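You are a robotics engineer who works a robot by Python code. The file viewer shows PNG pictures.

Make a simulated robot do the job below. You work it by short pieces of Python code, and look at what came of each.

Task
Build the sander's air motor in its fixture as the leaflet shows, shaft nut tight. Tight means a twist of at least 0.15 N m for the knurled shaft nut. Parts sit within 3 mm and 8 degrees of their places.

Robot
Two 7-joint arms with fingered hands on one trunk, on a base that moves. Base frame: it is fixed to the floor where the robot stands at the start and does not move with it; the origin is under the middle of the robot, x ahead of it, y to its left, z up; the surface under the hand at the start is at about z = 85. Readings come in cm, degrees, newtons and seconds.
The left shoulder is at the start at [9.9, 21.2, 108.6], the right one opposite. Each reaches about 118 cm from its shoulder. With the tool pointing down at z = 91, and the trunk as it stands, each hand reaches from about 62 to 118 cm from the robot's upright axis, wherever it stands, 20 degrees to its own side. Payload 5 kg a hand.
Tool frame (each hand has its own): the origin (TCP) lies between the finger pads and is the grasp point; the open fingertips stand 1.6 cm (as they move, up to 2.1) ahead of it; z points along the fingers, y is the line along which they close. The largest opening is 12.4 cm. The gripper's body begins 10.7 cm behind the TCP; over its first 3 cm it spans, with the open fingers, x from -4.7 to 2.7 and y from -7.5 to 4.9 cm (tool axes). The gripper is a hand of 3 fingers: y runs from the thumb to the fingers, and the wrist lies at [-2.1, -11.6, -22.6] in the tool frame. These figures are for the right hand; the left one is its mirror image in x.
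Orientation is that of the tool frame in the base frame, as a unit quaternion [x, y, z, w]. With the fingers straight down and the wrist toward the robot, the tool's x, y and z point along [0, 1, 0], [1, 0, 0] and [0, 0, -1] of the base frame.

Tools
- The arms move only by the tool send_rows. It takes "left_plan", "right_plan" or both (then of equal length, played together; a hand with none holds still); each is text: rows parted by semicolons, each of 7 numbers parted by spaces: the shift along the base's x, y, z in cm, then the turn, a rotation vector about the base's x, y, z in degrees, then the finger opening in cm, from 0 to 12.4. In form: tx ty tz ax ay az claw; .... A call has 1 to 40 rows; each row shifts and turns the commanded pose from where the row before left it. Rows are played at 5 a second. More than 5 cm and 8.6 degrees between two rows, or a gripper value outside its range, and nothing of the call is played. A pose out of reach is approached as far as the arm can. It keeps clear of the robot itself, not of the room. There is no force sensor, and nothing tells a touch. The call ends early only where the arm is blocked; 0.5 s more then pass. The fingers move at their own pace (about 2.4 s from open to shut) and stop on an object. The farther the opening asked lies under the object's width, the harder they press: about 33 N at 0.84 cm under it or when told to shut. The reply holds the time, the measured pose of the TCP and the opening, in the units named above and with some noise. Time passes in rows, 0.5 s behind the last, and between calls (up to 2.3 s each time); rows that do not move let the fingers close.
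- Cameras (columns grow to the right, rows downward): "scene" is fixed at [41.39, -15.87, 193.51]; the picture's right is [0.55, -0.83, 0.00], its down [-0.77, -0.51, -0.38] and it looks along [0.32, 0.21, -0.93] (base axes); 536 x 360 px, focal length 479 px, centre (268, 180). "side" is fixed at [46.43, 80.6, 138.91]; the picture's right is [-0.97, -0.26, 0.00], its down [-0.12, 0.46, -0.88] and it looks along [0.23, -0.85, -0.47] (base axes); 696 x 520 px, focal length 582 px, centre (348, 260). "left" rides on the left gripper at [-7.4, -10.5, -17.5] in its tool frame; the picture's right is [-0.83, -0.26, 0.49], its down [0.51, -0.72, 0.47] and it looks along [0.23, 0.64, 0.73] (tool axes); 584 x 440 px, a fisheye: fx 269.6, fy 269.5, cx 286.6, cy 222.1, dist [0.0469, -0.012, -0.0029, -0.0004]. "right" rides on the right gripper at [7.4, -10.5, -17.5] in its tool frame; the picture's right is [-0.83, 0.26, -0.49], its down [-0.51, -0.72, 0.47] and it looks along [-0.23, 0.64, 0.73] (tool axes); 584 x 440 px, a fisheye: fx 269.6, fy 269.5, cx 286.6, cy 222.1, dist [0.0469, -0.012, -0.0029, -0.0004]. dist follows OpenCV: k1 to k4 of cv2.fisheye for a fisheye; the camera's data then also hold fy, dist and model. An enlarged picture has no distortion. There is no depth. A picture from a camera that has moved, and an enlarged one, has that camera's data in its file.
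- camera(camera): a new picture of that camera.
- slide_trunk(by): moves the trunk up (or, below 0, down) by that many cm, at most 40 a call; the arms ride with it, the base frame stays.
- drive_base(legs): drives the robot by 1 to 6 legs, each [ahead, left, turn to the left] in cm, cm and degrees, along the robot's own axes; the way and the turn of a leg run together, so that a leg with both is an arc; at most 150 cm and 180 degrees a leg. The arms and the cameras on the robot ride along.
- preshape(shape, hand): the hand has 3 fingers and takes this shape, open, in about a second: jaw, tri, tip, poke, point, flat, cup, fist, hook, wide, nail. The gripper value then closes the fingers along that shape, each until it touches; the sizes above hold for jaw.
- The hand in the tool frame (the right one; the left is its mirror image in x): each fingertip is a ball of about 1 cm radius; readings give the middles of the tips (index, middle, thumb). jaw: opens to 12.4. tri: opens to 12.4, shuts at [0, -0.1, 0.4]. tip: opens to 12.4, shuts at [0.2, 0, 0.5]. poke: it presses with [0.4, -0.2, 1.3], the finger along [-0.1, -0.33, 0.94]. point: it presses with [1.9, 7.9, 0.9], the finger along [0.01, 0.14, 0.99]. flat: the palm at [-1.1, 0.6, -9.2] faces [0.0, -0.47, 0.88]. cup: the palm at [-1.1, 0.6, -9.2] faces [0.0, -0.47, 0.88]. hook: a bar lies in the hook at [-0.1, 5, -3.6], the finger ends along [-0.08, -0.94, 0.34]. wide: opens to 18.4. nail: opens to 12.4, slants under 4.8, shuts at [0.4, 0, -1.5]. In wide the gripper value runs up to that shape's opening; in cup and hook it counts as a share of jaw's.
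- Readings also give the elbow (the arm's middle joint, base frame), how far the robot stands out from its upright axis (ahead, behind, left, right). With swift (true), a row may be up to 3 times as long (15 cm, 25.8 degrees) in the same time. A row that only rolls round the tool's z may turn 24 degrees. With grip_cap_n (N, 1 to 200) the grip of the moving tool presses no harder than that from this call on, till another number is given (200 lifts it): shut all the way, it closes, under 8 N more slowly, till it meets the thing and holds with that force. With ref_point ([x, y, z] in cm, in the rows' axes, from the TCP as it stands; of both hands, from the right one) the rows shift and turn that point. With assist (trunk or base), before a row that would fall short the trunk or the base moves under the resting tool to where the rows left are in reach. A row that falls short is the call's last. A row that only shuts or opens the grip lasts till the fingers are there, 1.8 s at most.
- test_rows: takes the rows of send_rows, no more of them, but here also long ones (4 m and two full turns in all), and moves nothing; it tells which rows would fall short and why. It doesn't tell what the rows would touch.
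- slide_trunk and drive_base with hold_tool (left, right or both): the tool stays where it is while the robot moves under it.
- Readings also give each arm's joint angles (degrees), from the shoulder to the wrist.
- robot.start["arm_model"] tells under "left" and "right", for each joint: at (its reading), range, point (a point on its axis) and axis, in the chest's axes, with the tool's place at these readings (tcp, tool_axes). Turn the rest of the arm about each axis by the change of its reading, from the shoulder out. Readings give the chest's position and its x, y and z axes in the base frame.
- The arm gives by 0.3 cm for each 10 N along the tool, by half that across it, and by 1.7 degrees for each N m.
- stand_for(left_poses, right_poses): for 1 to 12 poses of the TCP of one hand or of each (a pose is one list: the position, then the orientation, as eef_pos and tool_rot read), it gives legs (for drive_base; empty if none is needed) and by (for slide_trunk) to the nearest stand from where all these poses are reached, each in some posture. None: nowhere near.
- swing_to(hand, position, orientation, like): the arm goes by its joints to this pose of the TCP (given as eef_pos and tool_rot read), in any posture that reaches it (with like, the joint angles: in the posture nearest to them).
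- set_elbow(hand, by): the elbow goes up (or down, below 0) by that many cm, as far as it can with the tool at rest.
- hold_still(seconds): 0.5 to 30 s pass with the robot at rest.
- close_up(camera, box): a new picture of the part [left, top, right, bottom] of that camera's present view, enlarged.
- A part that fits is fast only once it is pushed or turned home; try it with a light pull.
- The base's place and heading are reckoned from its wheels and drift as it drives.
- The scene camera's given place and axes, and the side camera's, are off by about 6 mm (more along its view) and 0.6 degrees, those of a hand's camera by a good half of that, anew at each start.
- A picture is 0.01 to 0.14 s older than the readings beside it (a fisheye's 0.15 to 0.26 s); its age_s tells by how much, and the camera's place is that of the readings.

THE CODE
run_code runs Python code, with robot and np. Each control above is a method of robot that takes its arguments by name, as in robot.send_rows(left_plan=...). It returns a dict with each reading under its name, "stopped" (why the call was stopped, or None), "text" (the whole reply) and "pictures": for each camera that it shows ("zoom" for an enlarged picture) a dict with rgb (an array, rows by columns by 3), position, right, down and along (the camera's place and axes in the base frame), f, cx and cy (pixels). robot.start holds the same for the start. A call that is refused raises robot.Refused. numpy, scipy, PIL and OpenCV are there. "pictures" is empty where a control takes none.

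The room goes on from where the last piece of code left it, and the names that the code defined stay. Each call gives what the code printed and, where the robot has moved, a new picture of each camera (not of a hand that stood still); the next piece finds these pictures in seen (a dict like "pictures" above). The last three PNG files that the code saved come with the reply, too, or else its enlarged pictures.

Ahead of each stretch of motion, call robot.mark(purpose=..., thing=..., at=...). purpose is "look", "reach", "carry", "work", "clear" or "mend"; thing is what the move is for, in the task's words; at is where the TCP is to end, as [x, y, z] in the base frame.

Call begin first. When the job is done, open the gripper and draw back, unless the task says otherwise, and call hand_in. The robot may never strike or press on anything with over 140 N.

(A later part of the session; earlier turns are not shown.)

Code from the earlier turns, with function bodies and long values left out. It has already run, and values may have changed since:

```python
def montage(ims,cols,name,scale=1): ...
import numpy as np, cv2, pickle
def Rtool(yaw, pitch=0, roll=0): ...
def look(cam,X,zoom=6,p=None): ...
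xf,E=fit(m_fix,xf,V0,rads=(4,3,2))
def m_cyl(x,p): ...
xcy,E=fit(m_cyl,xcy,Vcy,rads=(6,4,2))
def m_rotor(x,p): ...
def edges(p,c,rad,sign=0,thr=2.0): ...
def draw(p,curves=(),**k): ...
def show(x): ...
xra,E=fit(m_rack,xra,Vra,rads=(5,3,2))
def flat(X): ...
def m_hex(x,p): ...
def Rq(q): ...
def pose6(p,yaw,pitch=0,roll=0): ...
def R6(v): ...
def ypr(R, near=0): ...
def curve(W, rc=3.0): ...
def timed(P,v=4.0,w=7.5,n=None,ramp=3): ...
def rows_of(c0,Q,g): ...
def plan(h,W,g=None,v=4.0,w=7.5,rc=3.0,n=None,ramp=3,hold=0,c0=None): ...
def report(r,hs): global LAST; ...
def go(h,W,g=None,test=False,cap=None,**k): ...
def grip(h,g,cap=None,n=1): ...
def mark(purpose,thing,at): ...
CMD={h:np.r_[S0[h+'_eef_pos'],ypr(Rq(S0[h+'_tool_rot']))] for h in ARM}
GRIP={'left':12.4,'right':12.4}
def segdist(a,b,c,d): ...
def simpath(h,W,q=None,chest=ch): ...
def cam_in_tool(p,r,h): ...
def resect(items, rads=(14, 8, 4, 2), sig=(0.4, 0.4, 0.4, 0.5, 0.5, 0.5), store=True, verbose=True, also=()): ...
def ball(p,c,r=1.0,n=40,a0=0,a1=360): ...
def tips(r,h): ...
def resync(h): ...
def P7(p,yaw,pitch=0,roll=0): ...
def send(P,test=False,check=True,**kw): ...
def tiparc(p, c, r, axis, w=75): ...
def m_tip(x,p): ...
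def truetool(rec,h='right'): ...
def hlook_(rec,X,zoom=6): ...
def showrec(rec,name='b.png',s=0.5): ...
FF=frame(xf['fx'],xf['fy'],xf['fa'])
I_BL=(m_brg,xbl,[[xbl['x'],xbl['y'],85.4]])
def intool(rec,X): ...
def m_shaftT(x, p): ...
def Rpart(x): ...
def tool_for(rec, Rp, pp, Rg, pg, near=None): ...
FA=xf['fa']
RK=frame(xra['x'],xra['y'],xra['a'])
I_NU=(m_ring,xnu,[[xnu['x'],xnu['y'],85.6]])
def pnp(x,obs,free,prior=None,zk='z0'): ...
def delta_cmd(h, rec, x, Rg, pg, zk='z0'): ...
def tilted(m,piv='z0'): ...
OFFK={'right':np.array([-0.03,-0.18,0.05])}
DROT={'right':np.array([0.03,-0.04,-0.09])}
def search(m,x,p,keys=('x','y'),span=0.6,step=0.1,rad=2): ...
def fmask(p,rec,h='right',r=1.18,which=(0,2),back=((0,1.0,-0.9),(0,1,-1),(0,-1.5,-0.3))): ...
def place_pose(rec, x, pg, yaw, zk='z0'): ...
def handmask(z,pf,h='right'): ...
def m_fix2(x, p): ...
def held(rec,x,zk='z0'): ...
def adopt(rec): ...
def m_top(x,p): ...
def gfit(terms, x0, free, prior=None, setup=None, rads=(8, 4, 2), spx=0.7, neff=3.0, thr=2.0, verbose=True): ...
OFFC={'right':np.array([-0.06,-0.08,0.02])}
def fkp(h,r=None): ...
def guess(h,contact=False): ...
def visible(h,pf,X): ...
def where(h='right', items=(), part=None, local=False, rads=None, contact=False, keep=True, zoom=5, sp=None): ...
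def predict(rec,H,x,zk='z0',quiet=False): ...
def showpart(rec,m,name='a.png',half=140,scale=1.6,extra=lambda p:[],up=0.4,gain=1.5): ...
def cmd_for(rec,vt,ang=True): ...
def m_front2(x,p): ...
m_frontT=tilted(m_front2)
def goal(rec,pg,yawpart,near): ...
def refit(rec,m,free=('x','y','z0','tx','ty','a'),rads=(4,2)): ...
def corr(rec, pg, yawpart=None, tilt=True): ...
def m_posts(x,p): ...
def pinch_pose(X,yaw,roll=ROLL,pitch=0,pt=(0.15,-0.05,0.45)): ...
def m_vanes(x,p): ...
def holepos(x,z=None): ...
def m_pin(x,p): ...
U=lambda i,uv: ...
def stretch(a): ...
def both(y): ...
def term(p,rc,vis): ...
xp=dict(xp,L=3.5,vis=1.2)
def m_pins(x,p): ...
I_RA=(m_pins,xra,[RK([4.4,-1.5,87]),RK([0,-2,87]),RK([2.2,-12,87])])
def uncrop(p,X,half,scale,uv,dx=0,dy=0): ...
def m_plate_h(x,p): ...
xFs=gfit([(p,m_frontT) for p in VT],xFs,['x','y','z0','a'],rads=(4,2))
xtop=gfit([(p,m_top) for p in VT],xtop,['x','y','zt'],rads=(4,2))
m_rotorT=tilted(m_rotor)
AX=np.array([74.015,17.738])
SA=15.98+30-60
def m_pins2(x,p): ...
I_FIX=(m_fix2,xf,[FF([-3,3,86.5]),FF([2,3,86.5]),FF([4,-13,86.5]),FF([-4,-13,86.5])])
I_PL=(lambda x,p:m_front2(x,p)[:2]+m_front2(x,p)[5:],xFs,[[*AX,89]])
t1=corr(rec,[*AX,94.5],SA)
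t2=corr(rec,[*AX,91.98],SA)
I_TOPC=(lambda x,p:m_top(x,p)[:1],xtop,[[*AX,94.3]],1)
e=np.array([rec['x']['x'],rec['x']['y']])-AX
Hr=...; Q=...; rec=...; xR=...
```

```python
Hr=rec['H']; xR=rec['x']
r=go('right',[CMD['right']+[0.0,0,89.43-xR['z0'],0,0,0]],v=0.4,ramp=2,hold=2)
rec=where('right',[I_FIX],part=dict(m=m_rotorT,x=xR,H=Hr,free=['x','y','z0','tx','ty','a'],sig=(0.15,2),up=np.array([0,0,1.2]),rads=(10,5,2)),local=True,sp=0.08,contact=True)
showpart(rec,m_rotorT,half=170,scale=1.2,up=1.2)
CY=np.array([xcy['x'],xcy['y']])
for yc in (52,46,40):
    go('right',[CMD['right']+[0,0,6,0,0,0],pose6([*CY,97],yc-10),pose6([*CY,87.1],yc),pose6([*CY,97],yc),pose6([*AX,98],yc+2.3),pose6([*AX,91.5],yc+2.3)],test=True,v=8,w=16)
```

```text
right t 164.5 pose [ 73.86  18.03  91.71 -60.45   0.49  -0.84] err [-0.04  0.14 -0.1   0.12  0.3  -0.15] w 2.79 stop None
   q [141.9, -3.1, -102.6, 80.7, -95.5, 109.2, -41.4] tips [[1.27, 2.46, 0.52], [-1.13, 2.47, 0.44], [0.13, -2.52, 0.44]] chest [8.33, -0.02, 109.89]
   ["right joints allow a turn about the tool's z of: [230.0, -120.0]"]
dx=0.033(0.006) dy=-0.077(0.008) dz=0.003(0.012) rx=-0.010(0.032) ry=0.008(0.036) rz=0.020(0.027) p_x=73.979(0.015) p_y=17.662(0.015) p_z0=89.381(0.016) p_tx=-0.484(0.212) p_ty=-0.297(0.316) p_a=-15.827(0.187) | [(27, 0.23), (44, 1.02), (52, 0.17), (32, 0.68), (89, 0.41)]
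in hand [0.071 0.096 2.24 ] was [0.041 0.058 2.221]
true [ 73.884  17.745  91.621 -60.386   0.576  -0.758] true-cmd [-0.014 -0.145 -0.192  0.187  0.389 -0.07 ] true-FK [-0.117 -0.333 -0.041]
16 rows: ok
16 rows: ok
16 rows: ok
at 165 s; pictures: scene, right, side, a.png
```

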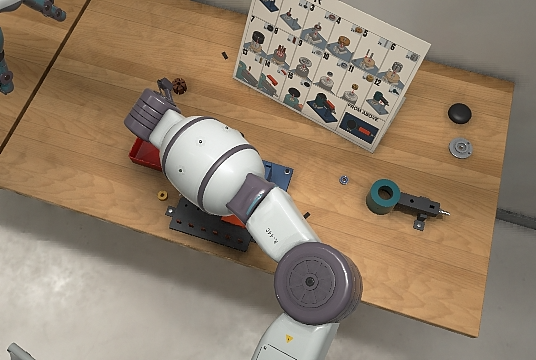

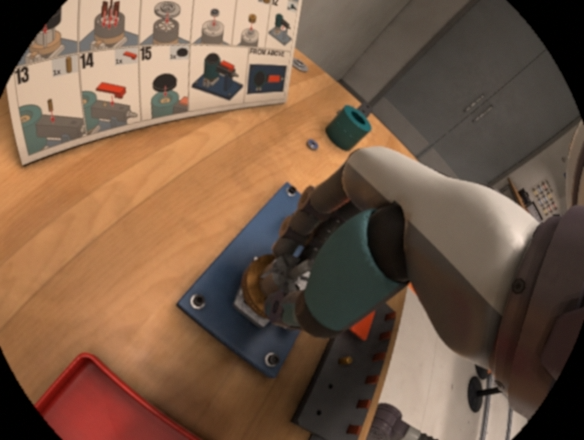

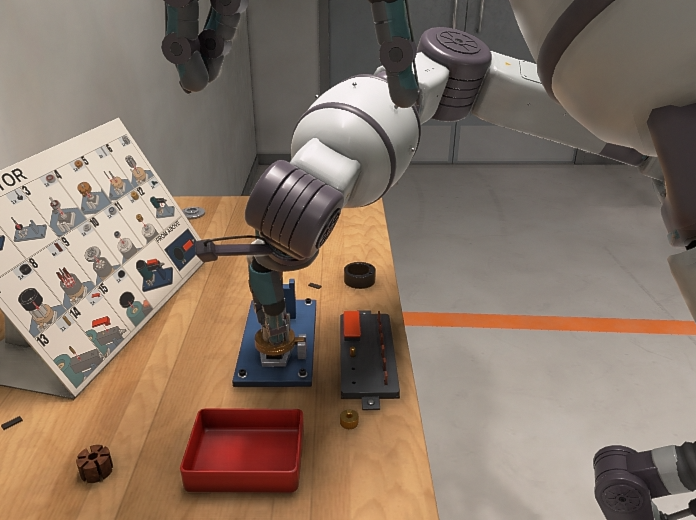

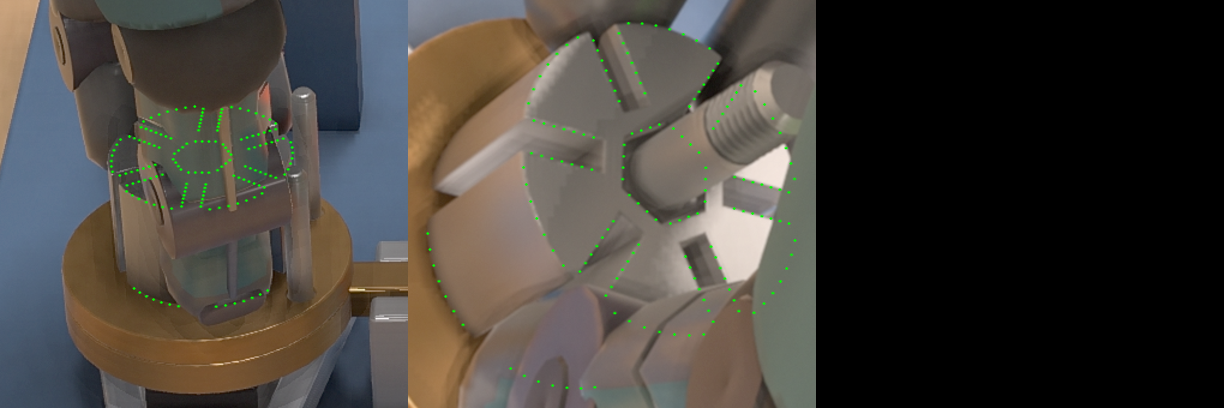

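```python
yc=52
mark('clear','rotor',CMD['right']+[0,0,5.5,0,0,0])
r=grip('right',4.2,n=1)
OFFC['right']=np.array([0.0,-0.03,-0.12]); OFFK['right']=np.array([-0.05,-0.15,0.05]); DROT['right']=np.array([0.05,-0.05,-0.1])
tg=pose6(np.r_[CY,87.2]-Rtool(yc)@[0,0.05,0],yc)-np.r_[OFFC['right'],0.3,0.1,0]
mark('reach','cylinder',tg)
Q,g=plan('right',[CMD['right']+[0,0,6,0,0,0],tg+[0,1,9,-8,0,0],tg+[0,0,3,0,0,0],tg],rc=[2,4,1],hold=4)
g=np.where(np.arange(len(Q))<3,4.2,7.2)
r=send({'right':(Q,g)})
I_CYT=(m_cyl,xcy,[[*CY,86.5]],1)
rec=where('right',[I_CYT,(m_fix2,xf,[FF([-4,-13,86.5]),FF([4,-13,86.5])]),I_RA,I_BL]); print(intool(rec,[*CY,86.7]))
VT=[look('side',[*AX,91]),look('scene',[*AX,91])]
xRs=gfit([(p,m_rotorT) for p in VT],dict(xR,x=AX[0],y=AX[1],z0=89.43,tx=0,ty=0,a=-15),['x','y','z0','a','tx','ty'],rads=(4,2))
xFs=gfit([(p,m_frontT) for p in VT],xFs,['x','y','z0','a'],rads=(4,2)); HO=holepos(xFs)
XP=[gfit([(p,m_pin) for p in VT],dict(xp,x=h[0],y=h[1],z0=88.83,tx=0,ty=0,vis=3.2),['x','y','z0'],rads=(4,2)) for h in HO]
montage([draw(p,m_pin(XP[0],p)+m_pin(XP[1],p)+m_rotorT(xRs,p),X=[*AX-[0.5,0],91.3],half=(130,140),scale=1.6) for p in VT],2,'a.png')
```

```text
right t 165.7 pose [ 73.86  18.03  91.73 -60.45   0.49  -0.84] err [-0.04  0.14 -0.08  0.12  0.3  -0.15] w 4.04 stop None
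   q [141.9, -3.1, -102.6, 80.7, -95.5, 109.2, -41.4] tips [[1.12, 3.08, 0.47], [-1.18, 3.11, 0.54], [-0.01, -3.23, 0.43]] chest [8.32, -0.02, 109.89]
   ["right joints allow a turn about the tool's z of: [230.0, -120.0]"]
right t 170.8 pose [67.83 -7.81 87.1  51.83  0.18 -0.18] err [ 0.1   0.27 -0.22  0.13  0.28 -0.18] w 6.97 stop None
   q [136.5, 52.7, -101.6, 120.0, -98.0, 48.5, -160.5] tips [[1.11, 4.55, 0.46], [-1.21, 4.65, 0.46], [0.02, -4.68, 0.38]] chest [8.2, -0.01, 110.11]
   ["right joints allow a turn about the tool's z of: [350.0, 0.0]"]
dx=-0.004(0.007) dy=0.031(0.006) dz=-0.104(0.010) rx=-0.036(0.024) ry=-0.039(0.019) rz=-0.031(0.016) | [(99, 0.89), (47, 0.35), (51, 0.32), (85, 0.38), (56, 0.33), (112, 0.44)]
true [67.648 -8.029 87.071 51.845  0.074 -0.242] true-cmd [-0.082  0.051 -0.249  0.145  0.174 -0.242] true-FK [ 0.064 -0.193 -0.015]
[-0.112  0.036  0.371]
x=73.998(0.008) y=17.736(0.009) z0=89.466(0.004) a=-15.415(0.149) tx=-0.283(0.194) ty=-0.033(0.186) | [(154, 0.29), (158, 0.1)]
x=73.963(0.006) y=17.743(0.009) z0=88.174(0.007) a=16.597(0.190) | [(103, 0.41), (134, 0.38)]
x=72.494(0.008) y=15.850(0.011) z0=88.843(0.014) | [(29, 0.4), (41, 0.29)]
x=71.698(0.007) y=18.477(0.012) z0=88.830(0.015) | [(33, 0.39), (37, 0.36)]
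at 171 s; pictures: scene, right, side, a.png
```

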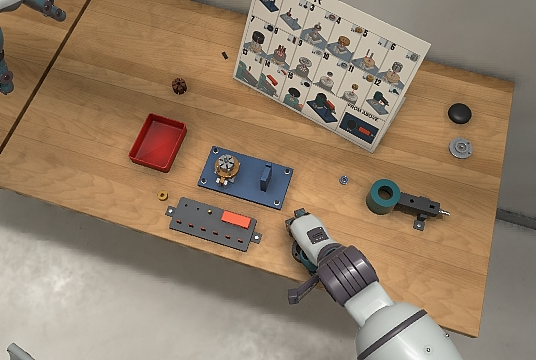

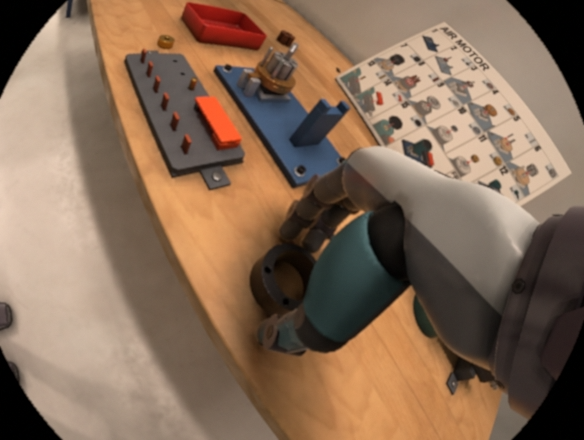

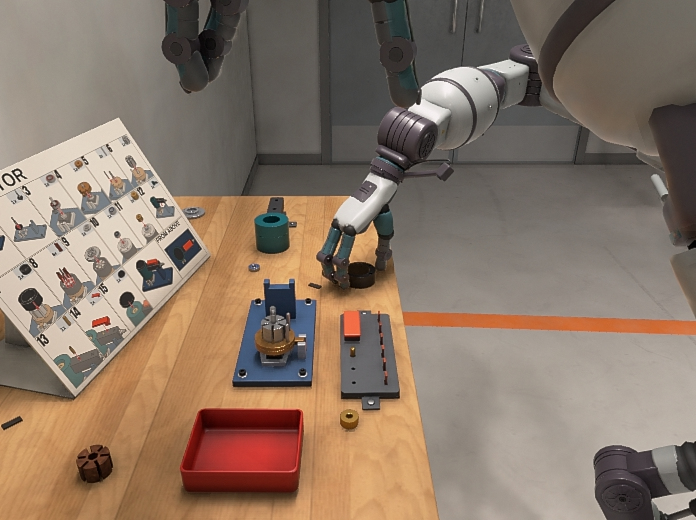

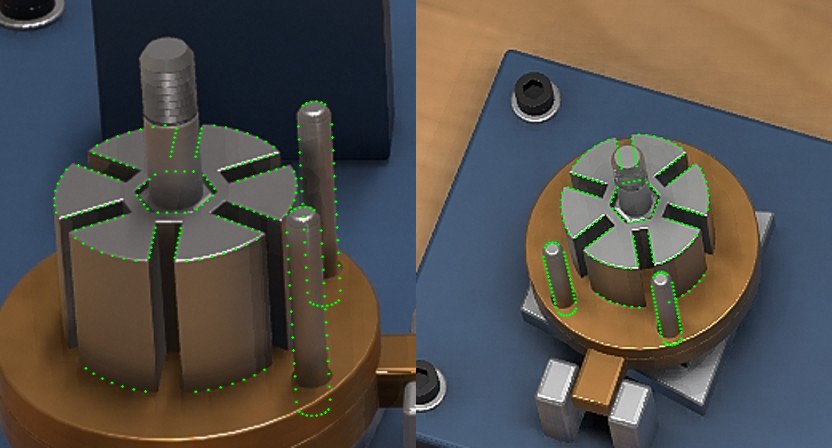

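```python
m_cylT=tilted(m_cyl)
rec['x']=dict(xcy,tx=0,ty=0); Hc=held(rec,rec['x']); xC=rec['x']
r=grip('right',0,cap=10,n=2); assert 4.6<LAST['right_gripper_width']<5.8
pm=np.array([[x['x'],x['y']] for x in XP]); dv=pm[1]-pm[0]; CA=np.degrees(np.arctan2(-dv[0],dv[1])); CC=pm.mean(0)+1.95*np.array([np.cos(np.radians(CA)),np.sin(np.radians(CA))]); print(CA,CC)
OFFC['right']=np.array([0.0,-0.05,-0.1]); OFFK['right']=np.array([-0.03,-0.14,0.05]); DROT['right']=np.array([0.08,-0.08,-0.1])
tg=goal(rec,[*CC,92.85],CA,54)-np.r_[OFFC['right'],0.3,0.25,-0.1]
mark('carry','cylinder',tg-[0,0,3.4,0,0,0])
Q1,_=plan('right',[CMD['right']+[0,0,1.5,0,0,0]],n=3,ramp=2)
Q2,_=plan('right',[CMD['right']+[0,0,11.3,0,0,0],tg+[0,0,3.7,0,0,0],tg],v=3.5,rc=[4,1.2],hold=5,c0=Q1[-1],ramp=2)
Q=np.r_[Q1,Q2]; r=send({'right':(Q,np.zeros(len(Q)))})
rec=where('right',[I_FIX,I_RA,I_NU],part=dict(m=m_cylT,x=xC,H=Hc,free=['x','y','z0','tx','ty','a'],sig=(0.15,3),up=np.array([0,0,1.2]),rads=(12,7,4,2)))
showpart(rec,m_cylT,half=240,scale=1.1,up=1.0,gain=1.8,extra=lambda p:m_pins2(None,p))
```

```text
right t 172.3 pose [67.81 -7.82 87.09 51.83  0.18 -0.18] err [ 0.08  0.26 -0.23  0.13  0.28 -0.18] w 5.09 stop None
   q [136.5, 52.7, -101.6, 120.0, -98.0, 48.5, -160.5] tips [[1.23, 3.57, 0.53], [-1.24, 3.51, 0.54], [0.02, -3.7, 0.39]] chest [8.19, -0.01, 110.11]
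   ["right joints allow a turn about the tool's z of: [350.0, 0.0]"]
16.853895948354026 [73.962 17.729]
right t 176.7 pose [73.88 17.93 94.81 54.36  0.04 -0.11] err [ 0.03  0.11 -0.22  0.03  0.21  0.03] w 4.93 stop None
   q [141.3, 20.4, -98.2, 97.6, -92.7, 51.5, -152.4] tips [[1.3, 3.35, 0.5], [-1.14, 3.5, 0.54], [0.02, -3.7, 0.39]] chest [8.45, -0.18, 109.68]
   ["right joints allow a turn about the tool's z of: [340.0, -10.0]"]
dx=-0.031(0.004) dy=0.102(0.006) dz=-0.020(0.005) rx=0.056(0.032) ry=-0.068(0.028) rz=0.002(0.009) p_x=73.970(0.010) p_y=17.778(0.011) p_z0=92.714(0.008) p_tx=1.116(0.202) p_ty=0.492(0.187) p_a=16.858(0.190) | [(97, 0.23), (84, 0.17), (47, 0.39), (19, 0.98), (42, 0.15), (26, 0.2), (78, 0.81), (110, 0.28), (70, 0.88)]
in hand [-0.08   0.004  2.142] was [-0.105  0.034  2.077]
true [73.894 17.82  94.855 54.404  0.155 -0.17 ] true-cmd [ 0.046  0.005 -0.171  0.069  0.331 -0.028] true-FK [-0.175  0.031  0.106]
at 177 s; pictures: scene, right, side, a.png
```

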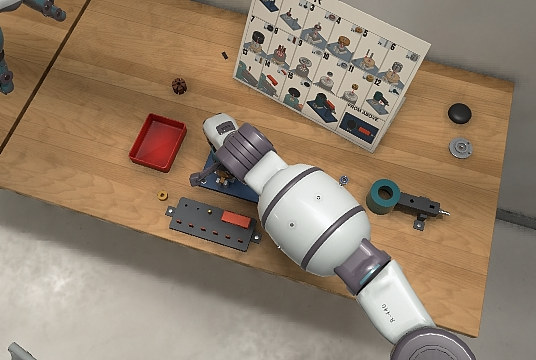

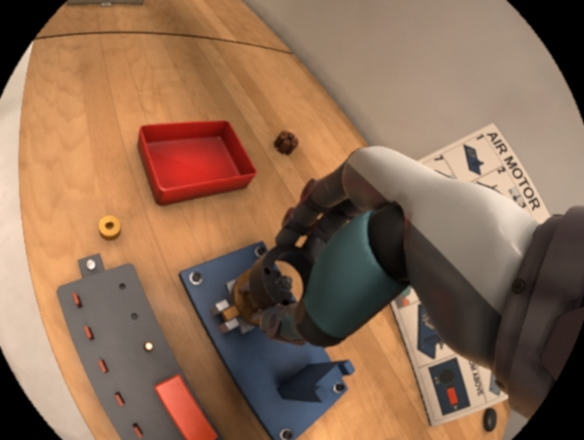

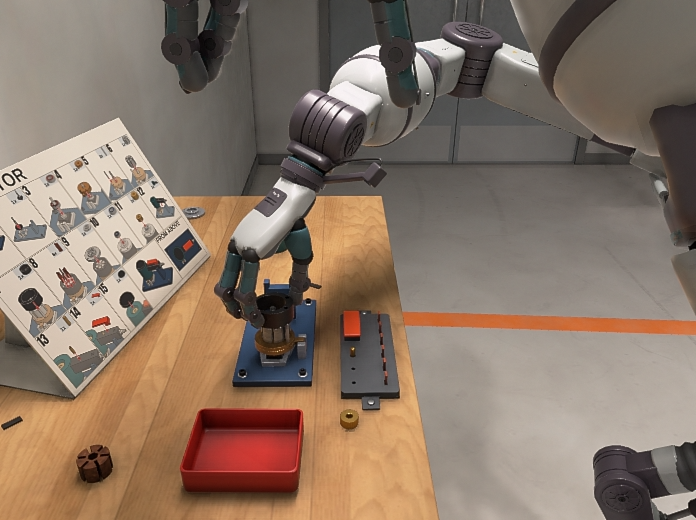

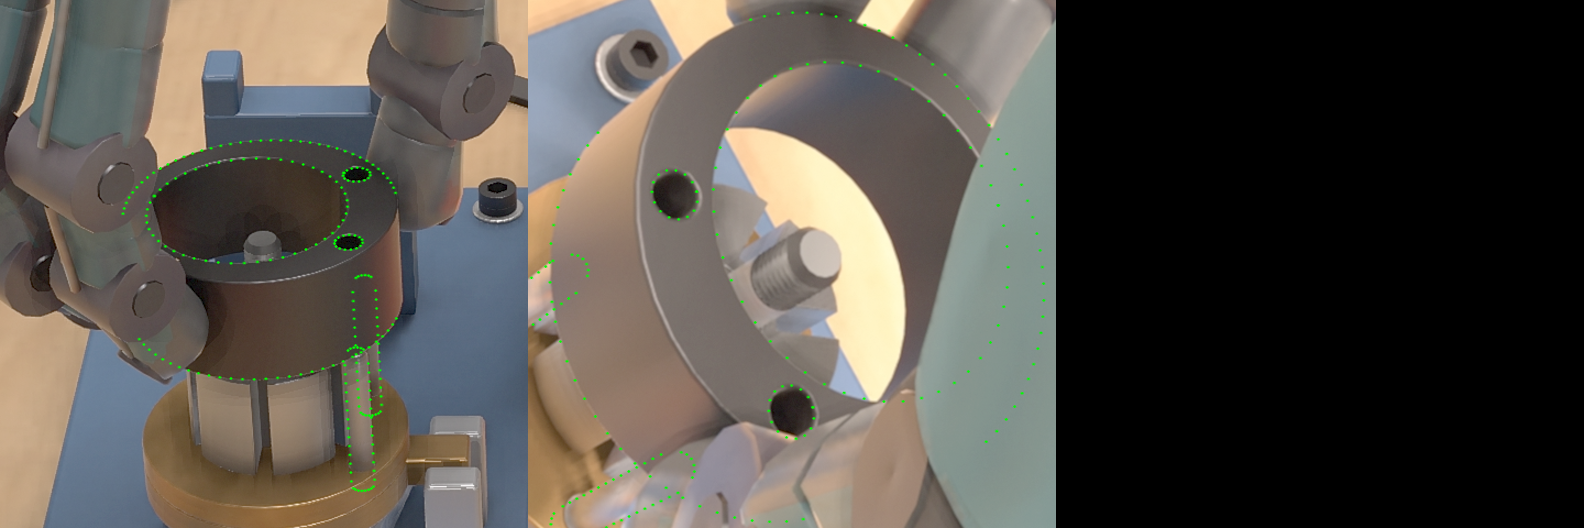

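```python
def step_in(m,x,H,target,yawp,zs,items,tol=0.07,up=1.0,free=('x','y','z0','tx','ty','a'),gain=0.7,e=None):
    c0=CMD['right'].copy()
    Q=np.array([c0+[-e[0]*gain,-e[1]*gain,-z,0,0,0] for z in zs]+[c0+[-e[0]*gain,-e[1]*gain,-zs[-1],0,0,0]]*3)
    send({'right':(Q,np.full(len(Q),GRIP['right']))})
    return where('right',items,part=dict(m=m,x=x,H=H,free=list(free),sig=(0.15,2),up=np.array([0,0,up]),rads=(10,5,2)),local=True,sp=0.08,contact=True)
Hc=rec['H']; xC=rec['x']
r=go('right',[corr(rec,[*CC,92.45],CA)],n=2,ramp=1,hold=4)
rec=where('right',[I_FIX,I_RA,I_TOPC],part=dict(m=m_cylT,x=xC,H=Hc,free=['x','y','z0','tx','ty','a'],sig=(0.05,1),up=np.array([0,0,1.2])),local=True,sp=0.08)
e=np.array([rec['x']['x'],rec['x']['y']])-CC; print('offset',e,rec['x']['a']-CA)
if np.linalg.norm(e)<0.08:
    Hc=rec['H']; xC=rec['x']
    rec=step_in(m_cylT,xC,Hc,CC,CA,(0.05,0.18,0.33,0.55,0.85),[I_FIX,I_RA],e=e,up=1.2)
showpart(rec,m_cylT,half=240,scale=1.0,up=1.0,gain=1.8)
```

```text
right t 178.0 pose [73.91 18.02 94.58 54.36 -0.38 -1.45] err [ 0.09  0.21 -0.18  0.03  0.42 -0.25] w 4.93 stop None
   q [141.7, 19.9, -98.7, 97.7, -93.6, 52.0, -152.0] tips [[1.2, 3.55, 0.49], [-1.14, 3.5, 0.54], [0.02, -3.61, 0.45]] chest [8.46, -0.19, 109.68]
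   ["right joints allow a turn about the tool's z of: [340.0, -10.0]"]
dx=0.045(0.004) dy=0.029(0.005) dz=0.019(0.005) rx=-0.025(0.026) ry=0.075(0.023) rz=-0.044(0.009) p_x=74.064(0.010) p_y=17.753(0.010) p_z0=92.472(0.008) p_tx=-1.370(0.198) p_ty=-1.112(0.191) p_a=15.927(0.231) | [(98, 0.14), (83, 0.16), (40, 0.1), (19, 1.25), (41, 0.16), (23, 0.3), (23, 1.39), (114, 0.44), (68, 0.86)]
in hand [-0.109  0.009  2.159] was [-0.08   0.004  2.142]
true [73.932 17.854 94.628 54.422 -0.366 -1.503] true-cmd [ 0.11   0.047 -0.133  0.094  0.431 -0.312] true-FK [-0.159  0.043  0.096]
offset [0.101 0.024] -0.9266717568700251
at 178 s; pictures: scene, side, a.png
```

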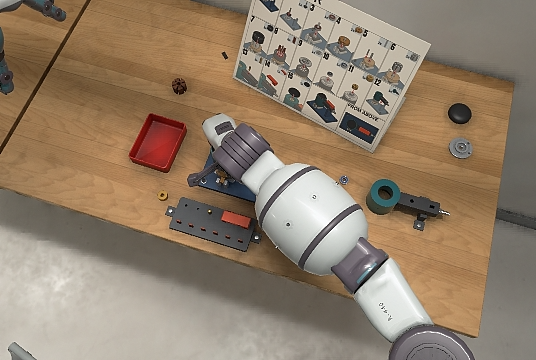

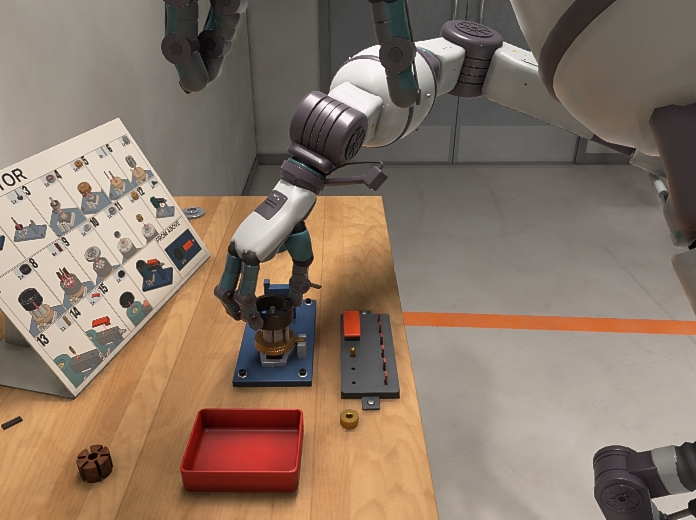

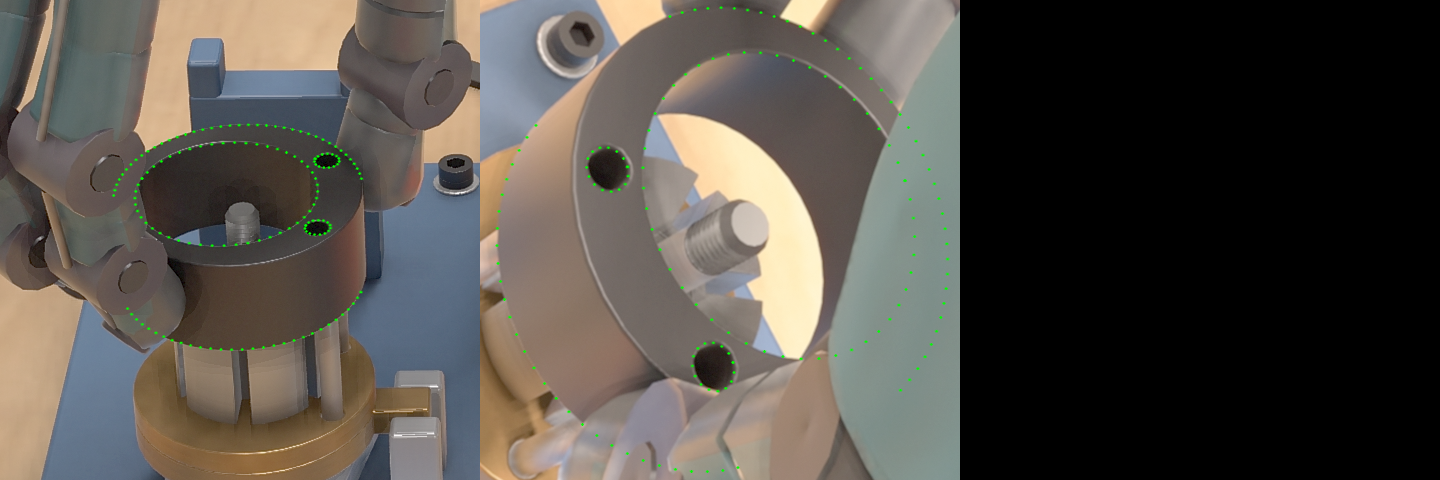

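```python
Hc=rec['H']; xC=rec['x']
t=corr(rec,[*CC,92.45],CA); t=CMD['right']+(t-CMD['right'])*0.8
r=go('right',[t],n=2,ramp=1,hold=4)
rec=where('right',[I_FIX,I_RA,I_TOPC],part=dict(m=m_cylT,x=xC,H=Hc,free=['x','y','z0','tx','ty','a'],sig=(0.08,2),up=np.array([0,0,1.2])),local=True,sp=0.08)
def holeerr(x,z=0): return np.array([h[:2]-q for h,q in zip(holepos(x,z),pm)])
E2=holeerr(rec['x']); print('hole errors',E2); e=E2.mean(0)
if np.linalg.norm(E2,axis=1).max()<0.085:
    Hc=rec['H']; xC=rec['x']
    rec=step_in(m_cylT,xC,Hc,CC,CA,(0.05,0.18,0.33,0.55,0.85),[I_FIX,I_RA],e=e,up=1.2); print(holeerr(rec['x']))
showpart(rec,m_cylT,half=240,scale=0.9,up=1.0,gain=1.8)
```

```text
right t 179.3 pose [73.84 18.04 94.54 55.09 -0.18 -0.18] err [ 0.07  0.29 -0.21  0.01  0.24 -0.35] w 4.93 stop None
   q [141.0, 20.3, -98.1, 97.4, -92.3, 51.6, -153.6] tips [[1.2, 3.55, 0.49], [-1.14, 3.5, 0.54], [0.05, -3.65, 0.39]] chest [8.45, -0.19, 109.68]
   ["right joints allow a turn about the tool's z of: [340.0, -10.0]"]
dx=-0.038(0.003) dy=0.041(0.005) dz=-0.063(0.005) rx=0.009(0.026) ry=-0.015(0.023) rz=0.090(0.009) p_x=73.960(0.009) p_y=17.760(0.010) p_z0=92.408(0.007) p_tx=-0.852(0.187) p_ty=0.121(0.171) p_a=17.031(0.176) | [(95, 0.47), (79, 0.19), (48, 0.12), (17, 1.24), (43, 0.16), (26, 0.26), (20, 1.29), (115, 0.35), (72, 0.68)]
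in hand [-0.148  0.002  2.13 ] was [-0.109  0.009  2.159]
true [73.835 17.852 94.538 55.179 -0.16  -0.194] true-cmd [ 0.061  0.107 -0.208  0.107  0.263 -0.364] true-FK [-0.181  0.055  0.052]
hole errors [[ 0.002  0.032]
 [-0.003  0.02 ]]
right t 181.0 pose [73.81 17.96 93.63 55.09 -0.18 -0.18] err [ 0.04  0.23 -0.27  0.01  0.24 -0.35] w 4.93 stop None
   q [140.5, 20.4, -98.4, 97.7, -93.1, 51.2, -153.2] tips [[1.2, 3.55, 0.49], [-1.21, 3.53, 0.48], [0.05, -3.65, 0.39]] chest [8.45, -0.18, 109.68]
   ["right joints allow a turn about the tool's z of: [350.0, -10.0]"]
dx=-0.009(0.003) dy=-0.006(0.005) dz=-0.040(0.005) rx=-0.040(0.028) ry=0.026(0.023) rz=-0.043(0.009) p_x=73.924(0.010) p_y=17.698(0.011) p_z0=91.560(0.008) p_tx=-0.913(0.209) p_ty=0.125(0.193) p_a=17.077(0.191) | [(95, 0.24), (74, 0.2), (40, 0.24), (20, 1.27), (41, 0.12), (19, 0.22), (114, 0.38), (71, 0.78)]
in hand [-0.153  0.005  2.141] was [-0.148  0.002  2.13 ]
true [73.792 17.789 93.7   55.168 -0.122 -0.187] true-cmd [ 0.018  0.062 -0.196  0.096  0.301 -0.357] true-FK [-0.19   0.049  0.012]
[[-0.032 -0.031]
 [-0.04  -0.044]]
at 181 s; pictures: scene, right, side, a.png
```

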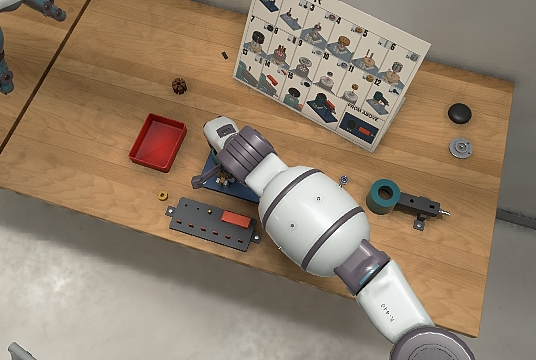

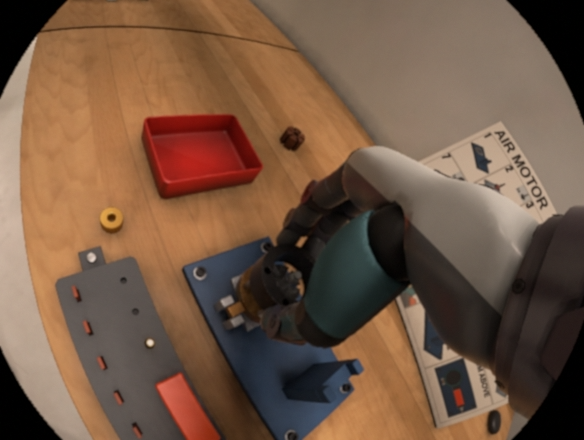

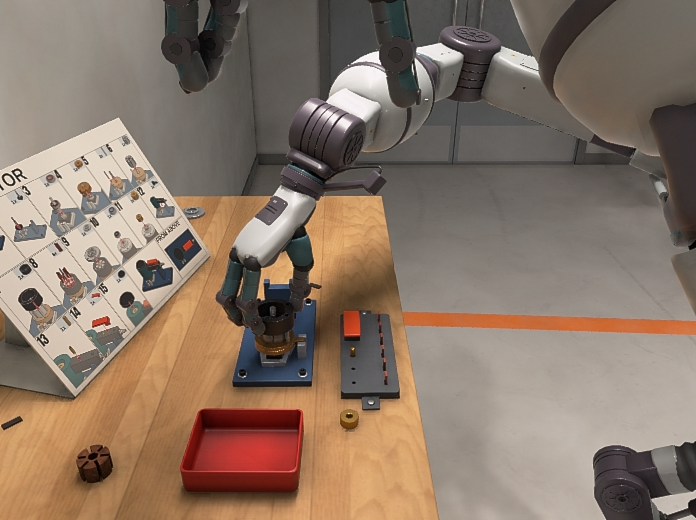

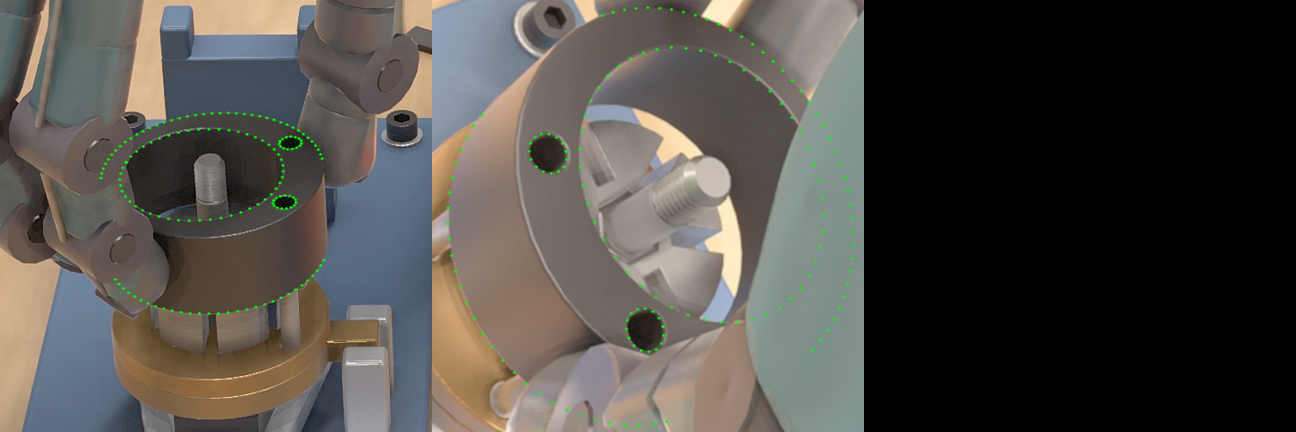

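```python
Hc=rec['H']; xC=rec['x']; c0=CMD['right'].copy(); D=xC['z0']-89.42
Q=np.array([c0+[0.03,0.02,-D*s,0,0,0] for s in (0.08,0.25,0.45,0.65,0.82,0.94,1,1,1)])
r=send({'right':(Q,np.zeros(len(Q)))})
rec=where('right',[I_FIX,I_RA],part=dict(m=m_cylT,x=xC,H=Hc,free=['x','y','z0','tx','ty','a'],sig=(0.15,2),up=np.array([0,0,1.2]),rads=(10,5,2)),local=True,sp=0.08,contact=True)
showpart(rec,m_cylT,half=240,scale=0.9,up=1.0,gain=1.8)
```

```text
right t 182.9 pose [73.85 17.85 91.53 55.09 -0.18 -0.18] err [ 0.05  0.1  -0.23  0.01  0.24 -0.35] w 4.94 stop None
   q [139.2, 20.3, -99.6, 98.0, -94.9, 49.7, -152.3] tips [[1.2, 3.55, 0.49], [-1.21, 3.53, 0.48], [0.05, -3.65, 0.39]] chest [8.23, -0.06, 109.99]
   ["right joints allow a turn about the tool's z of: [350.0, -10.0]"]
dx=0.060(0.004) dy=-0.131(0.005) dz=0.065(0.007) rx=0.006(0.032) ry=0.008(0.035) rz=0.092(0.018) p_x=73.860(0.012) p_y=17.793(0.010) p_z0=89.584(0.009) p_tx=-0.694(0.204) p_ty=0.628(0.221) p_a=17.437(0.215) | [(62, 1.24), (35, 1.29), (33, 0.35), (9, 0.55), (13, 0.41), (104, 0.79), (63, 0.86)]
in hand [-0.186  0.071  2.227] was [-0.153  0.005  2.141]
true [73.666 17.847 91.811 55.212 -0.124 -0.096] true-cmd [-0.138  0.1    0.054  0.14   0.299 -0.266] true-FK [-0.13  -0.082  0.077]
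at 183 s; pictures: scene, right, side, a.png
```

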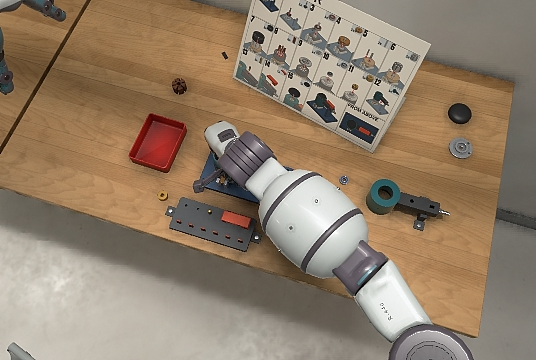

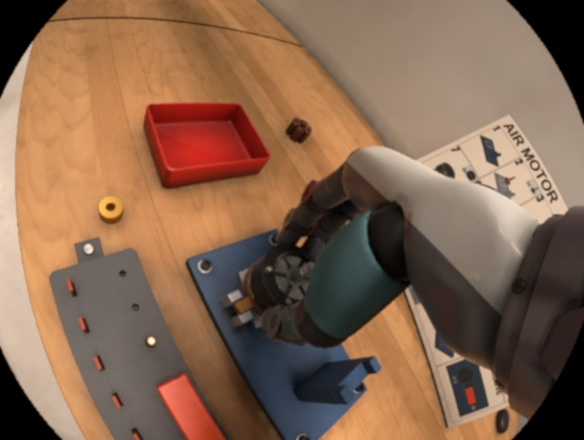

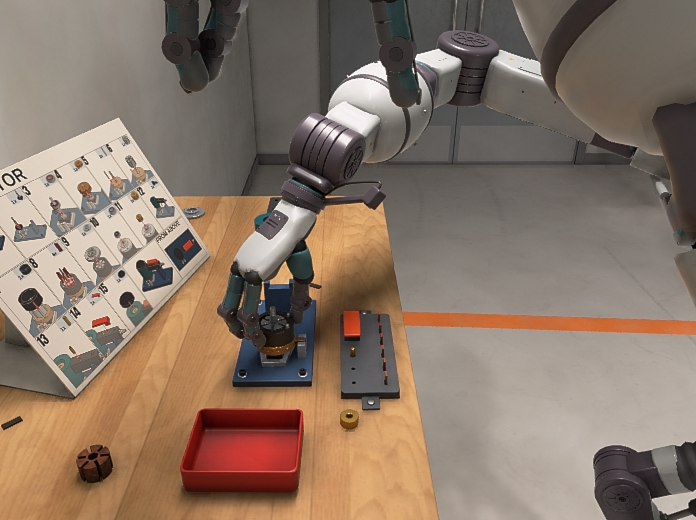

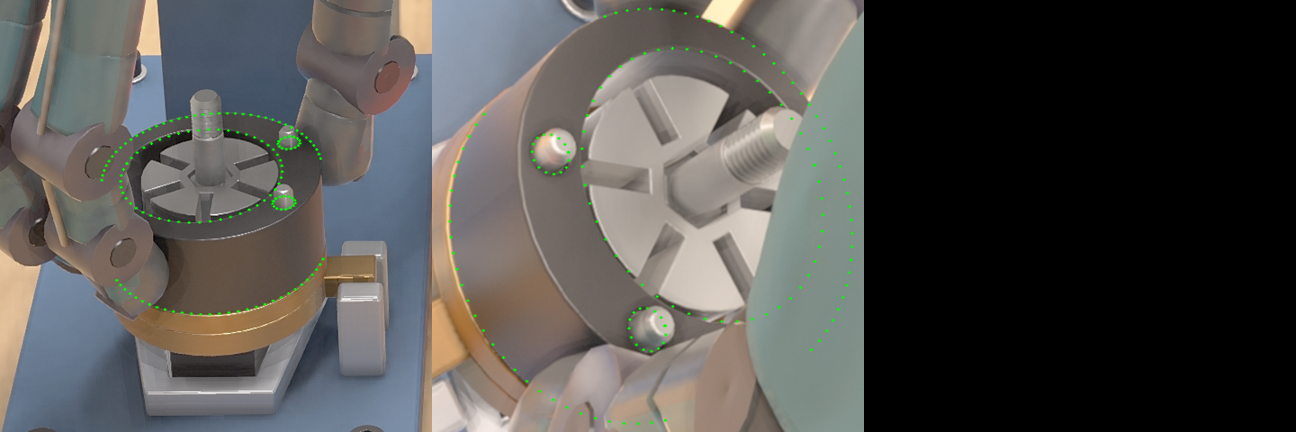

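```python
VP=[RK([0,-3*k,0])[:2] for k in range(6)]
SL=[44.6+60*k for k in range(6)]
def vane_pose(X,normal,roll,dyaw=-7.5,pitch=4.0,pt=(0.16,-0.1,0.45)):
    return pinch_pose(X,normal+dyaw,roll,pitch,pt)
def slotxy(a,r=1.31): return np.array([xRs['x'],xRs['y']])+r*np.array([np.cos(np.radians(a)),np.sin(np.radians(a))])
for roll in (-22,):
    for k,(a,nrm) in enumerate([(104.6,14.6),(284.6,14.6),(164.6,74.6),(344.6,74.6),(44.6,-45.4),(224.6,-45.4)]):
        W=[CMD['right']+[0,0,5,0,0,0],vane_pose([*VP[k],96],FA,roll),vane_pose([*VP[k],87.5],FA,roll),vane_pose([*VP[k],97],FA,roll),vane_pose([*slotxy(a),97.5],nrm,roll),vane_pose([*slotxy(a),93.2],nrm,roll)]
        print(a,end=' '); go('right',W,test=True,v=6,w=12)
montage([np.zeros((8,8,3),np.uint8)],1,'a.png')
```

```text
104.6 14 rows: ok
284.6 14 rows: ok
164.6 16 rows: ok
344.6 16 rows: ok
44.6 16 rows: ok
224.6 16 rows: ok
at 183 s; pictures: scene, side, a.png
```

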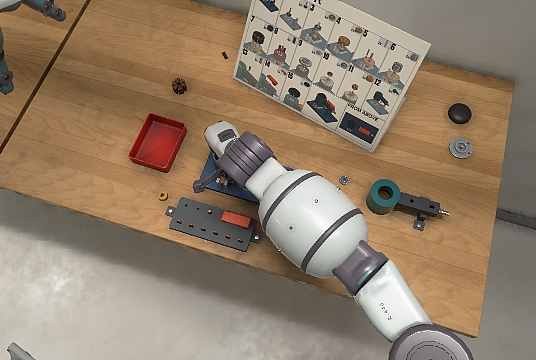

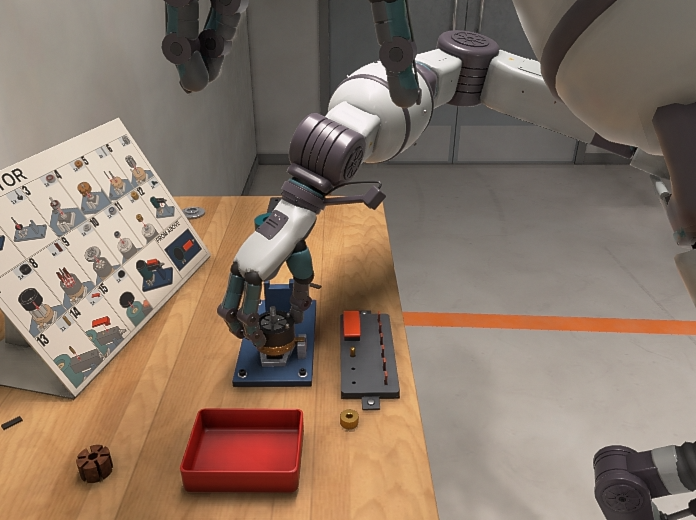

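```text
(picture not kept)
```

```python
VR=-22
r=go('right',[CMD['right']+[0,0,-0.08,0,0,0]],n=1,ramp=1)
mark('clear','cylinder',CMD['right']+[0,0,5,0,0,0])
r=grip('right',6.5,n=1)
mark('reach','vane',[*VP[0],87.9])
r=go('right',[CMD['right']+[0,0,6,0,0,0],vane_pose([*VP[0],96.5],FA+4,VR),vane_pose([*VP[0],90.8],FA,VR)],rc=[2,3])
r=robot.preshape(shape='tip',hand='right'); report(r,['right']); GRIP['right']=12.4
MASKF=(0,2)
OFFC['right']=np.array([0.0,0.0,-0.1]); OFFK['right']=np.array([-0.08,-0.12,0.08]); DROT['right']=np.array([-0.02,-0.02,-0.12])
I_RA=(m_pins,xra,[RK([1.5,-2,87]),RK([0,-7.5,87]),RK([2.2,-12,87])])
rec=where('right',[I_FIX,I_RA,I_NU])
VT=[look('side',[*AX,91.3]),look('scene',[*AX,91.3])]
def m_rtop(x,p):
    c=m_rotor(x,p); return [k for k in c if abs(np.asarray(k)[0,2]-x['z0'])>0.1]
xRs=gfit([(p,m_rtop) for p in VT],xRs,['x','y','z0','a','sw'],rads=(4,2))
xCs=gfit([(p,m_cylT) for p in VT],dict(xC,x=CC[0],y=CC[1],z0=89.45,tx=0,ty=0,a=CA),['x','y','z0','a','tx','ty','ri','e'],rads=(4,2))
montage([draw(p,m_cylT(xCs,p)+m_rtop(xRs,p),X=[*AX,91.5],half=(140,130) if p is VT[0] else (90,84),scale=2 if p is VT[0] else 3.1,gain=1.4) for p in VT],2,'a.png')
```

```text
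right t 183.4 pose [73.72 17.9  91.56 55.09 -0.18 -0.18] err [-0.08  0.15 -0.12  0.01  0.24 -0.35] w 4.94 stop None
   q [139.2, 20.4, -99.6, 98.2, -95.0, 49.7, -152.2] tips [[1.2, 3.55, 0.49], [-1.21, 3.53, 0.48], [0.05, -3.65, 0.39]] chest [8.24, -0.05, 109.99]
   ["right joints allow a turn about the tool's z of: [350.0, -10.0]"]
right t 184.6 pose [73.72 17.9  91.56 55.09 -0.18 -0.18] err [-0.08  0.15 -0.12  0.01  0.24 -0.35] w 6.41 stop None
   q [139.2, 20.4, -99.6, 98.2, -95.0, 49.7, -152.3] tips [[1.18, 4.18, 0.55], [-1.23, 4.42, 0.48], [0.03, -4.4, 0.35]] chest [8.23, -0.06, 109.99]
   ["right joints allow a turn about the tool's z of: [350.0, -10.0]"]
right t 187.5 pose [ 57.11  19.81  91.15   9.01   4.2  -22.11] err [-0.06  0.17 -0.13  0.43  0.2  -0.11] w 6.42 stop None
   q [149.5, -1.7, -102.7, 113.7, -109.1, 98.1, -81.8] tips [[1.18, 4.18, 0.55], [-1.23, 4.42, 0.48], [0.03, -4.4, 0.35]] chest [8.21, 0.1, 109.71]
   ["right joints allow a turn about the tool's z of: [280.0, -70.0]"]
right t 188.4 pose [ 57.14  19.8   91.14   9.     4.12 -22.18] err [-0.03  0.16 -0.14  0.41  0.12 -0.18] w 12.39 stop None
   q [149.5, -1.7, -102.7, 113.7, -109.1, 98.1, -81.9] tips [[0.18, 6.97, 0.32], [-1.29, -0.27, -5.49], [0.04, -7.19, 0.2]] chest [8.23, 0.08, 109.71]
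dx=0.067(0.017) dy=-0.038(0.015) dz=0.036(0.021) rx=-0.010(0.067) ry=-0.032(0.038) rz=0.055(0.039) | [(65, 0.24), (64, 0.19), (16, 0.25), (69, 0.98)]
true [ 57.202  19.649  91.249   8.928   3.958 -22.012] true-cmd [ 0.028  0.01  -0.034  0.345 -0.042 -0.012] true-FK [ 0.044 -0.23   0.07 ]
x=73.989(0.004) y=17.718(0.004) z0=89.469(0.004) a=-14.765(0.137) sw=0.185(0.003) | [(136, 0.41), (146, 0.11)]
x=73.874(0.010) y=17.695(0.011) z0=89.497(0.008) a=16.540(0.391) tx=-0.378(0.230) ty=0.348(0.261) ri=2.048(0.010) e=0.337(0.014) | [(145, 0.41), (150, 0.16)]
at 188 s; pictures: scene, right, side, a.png
```

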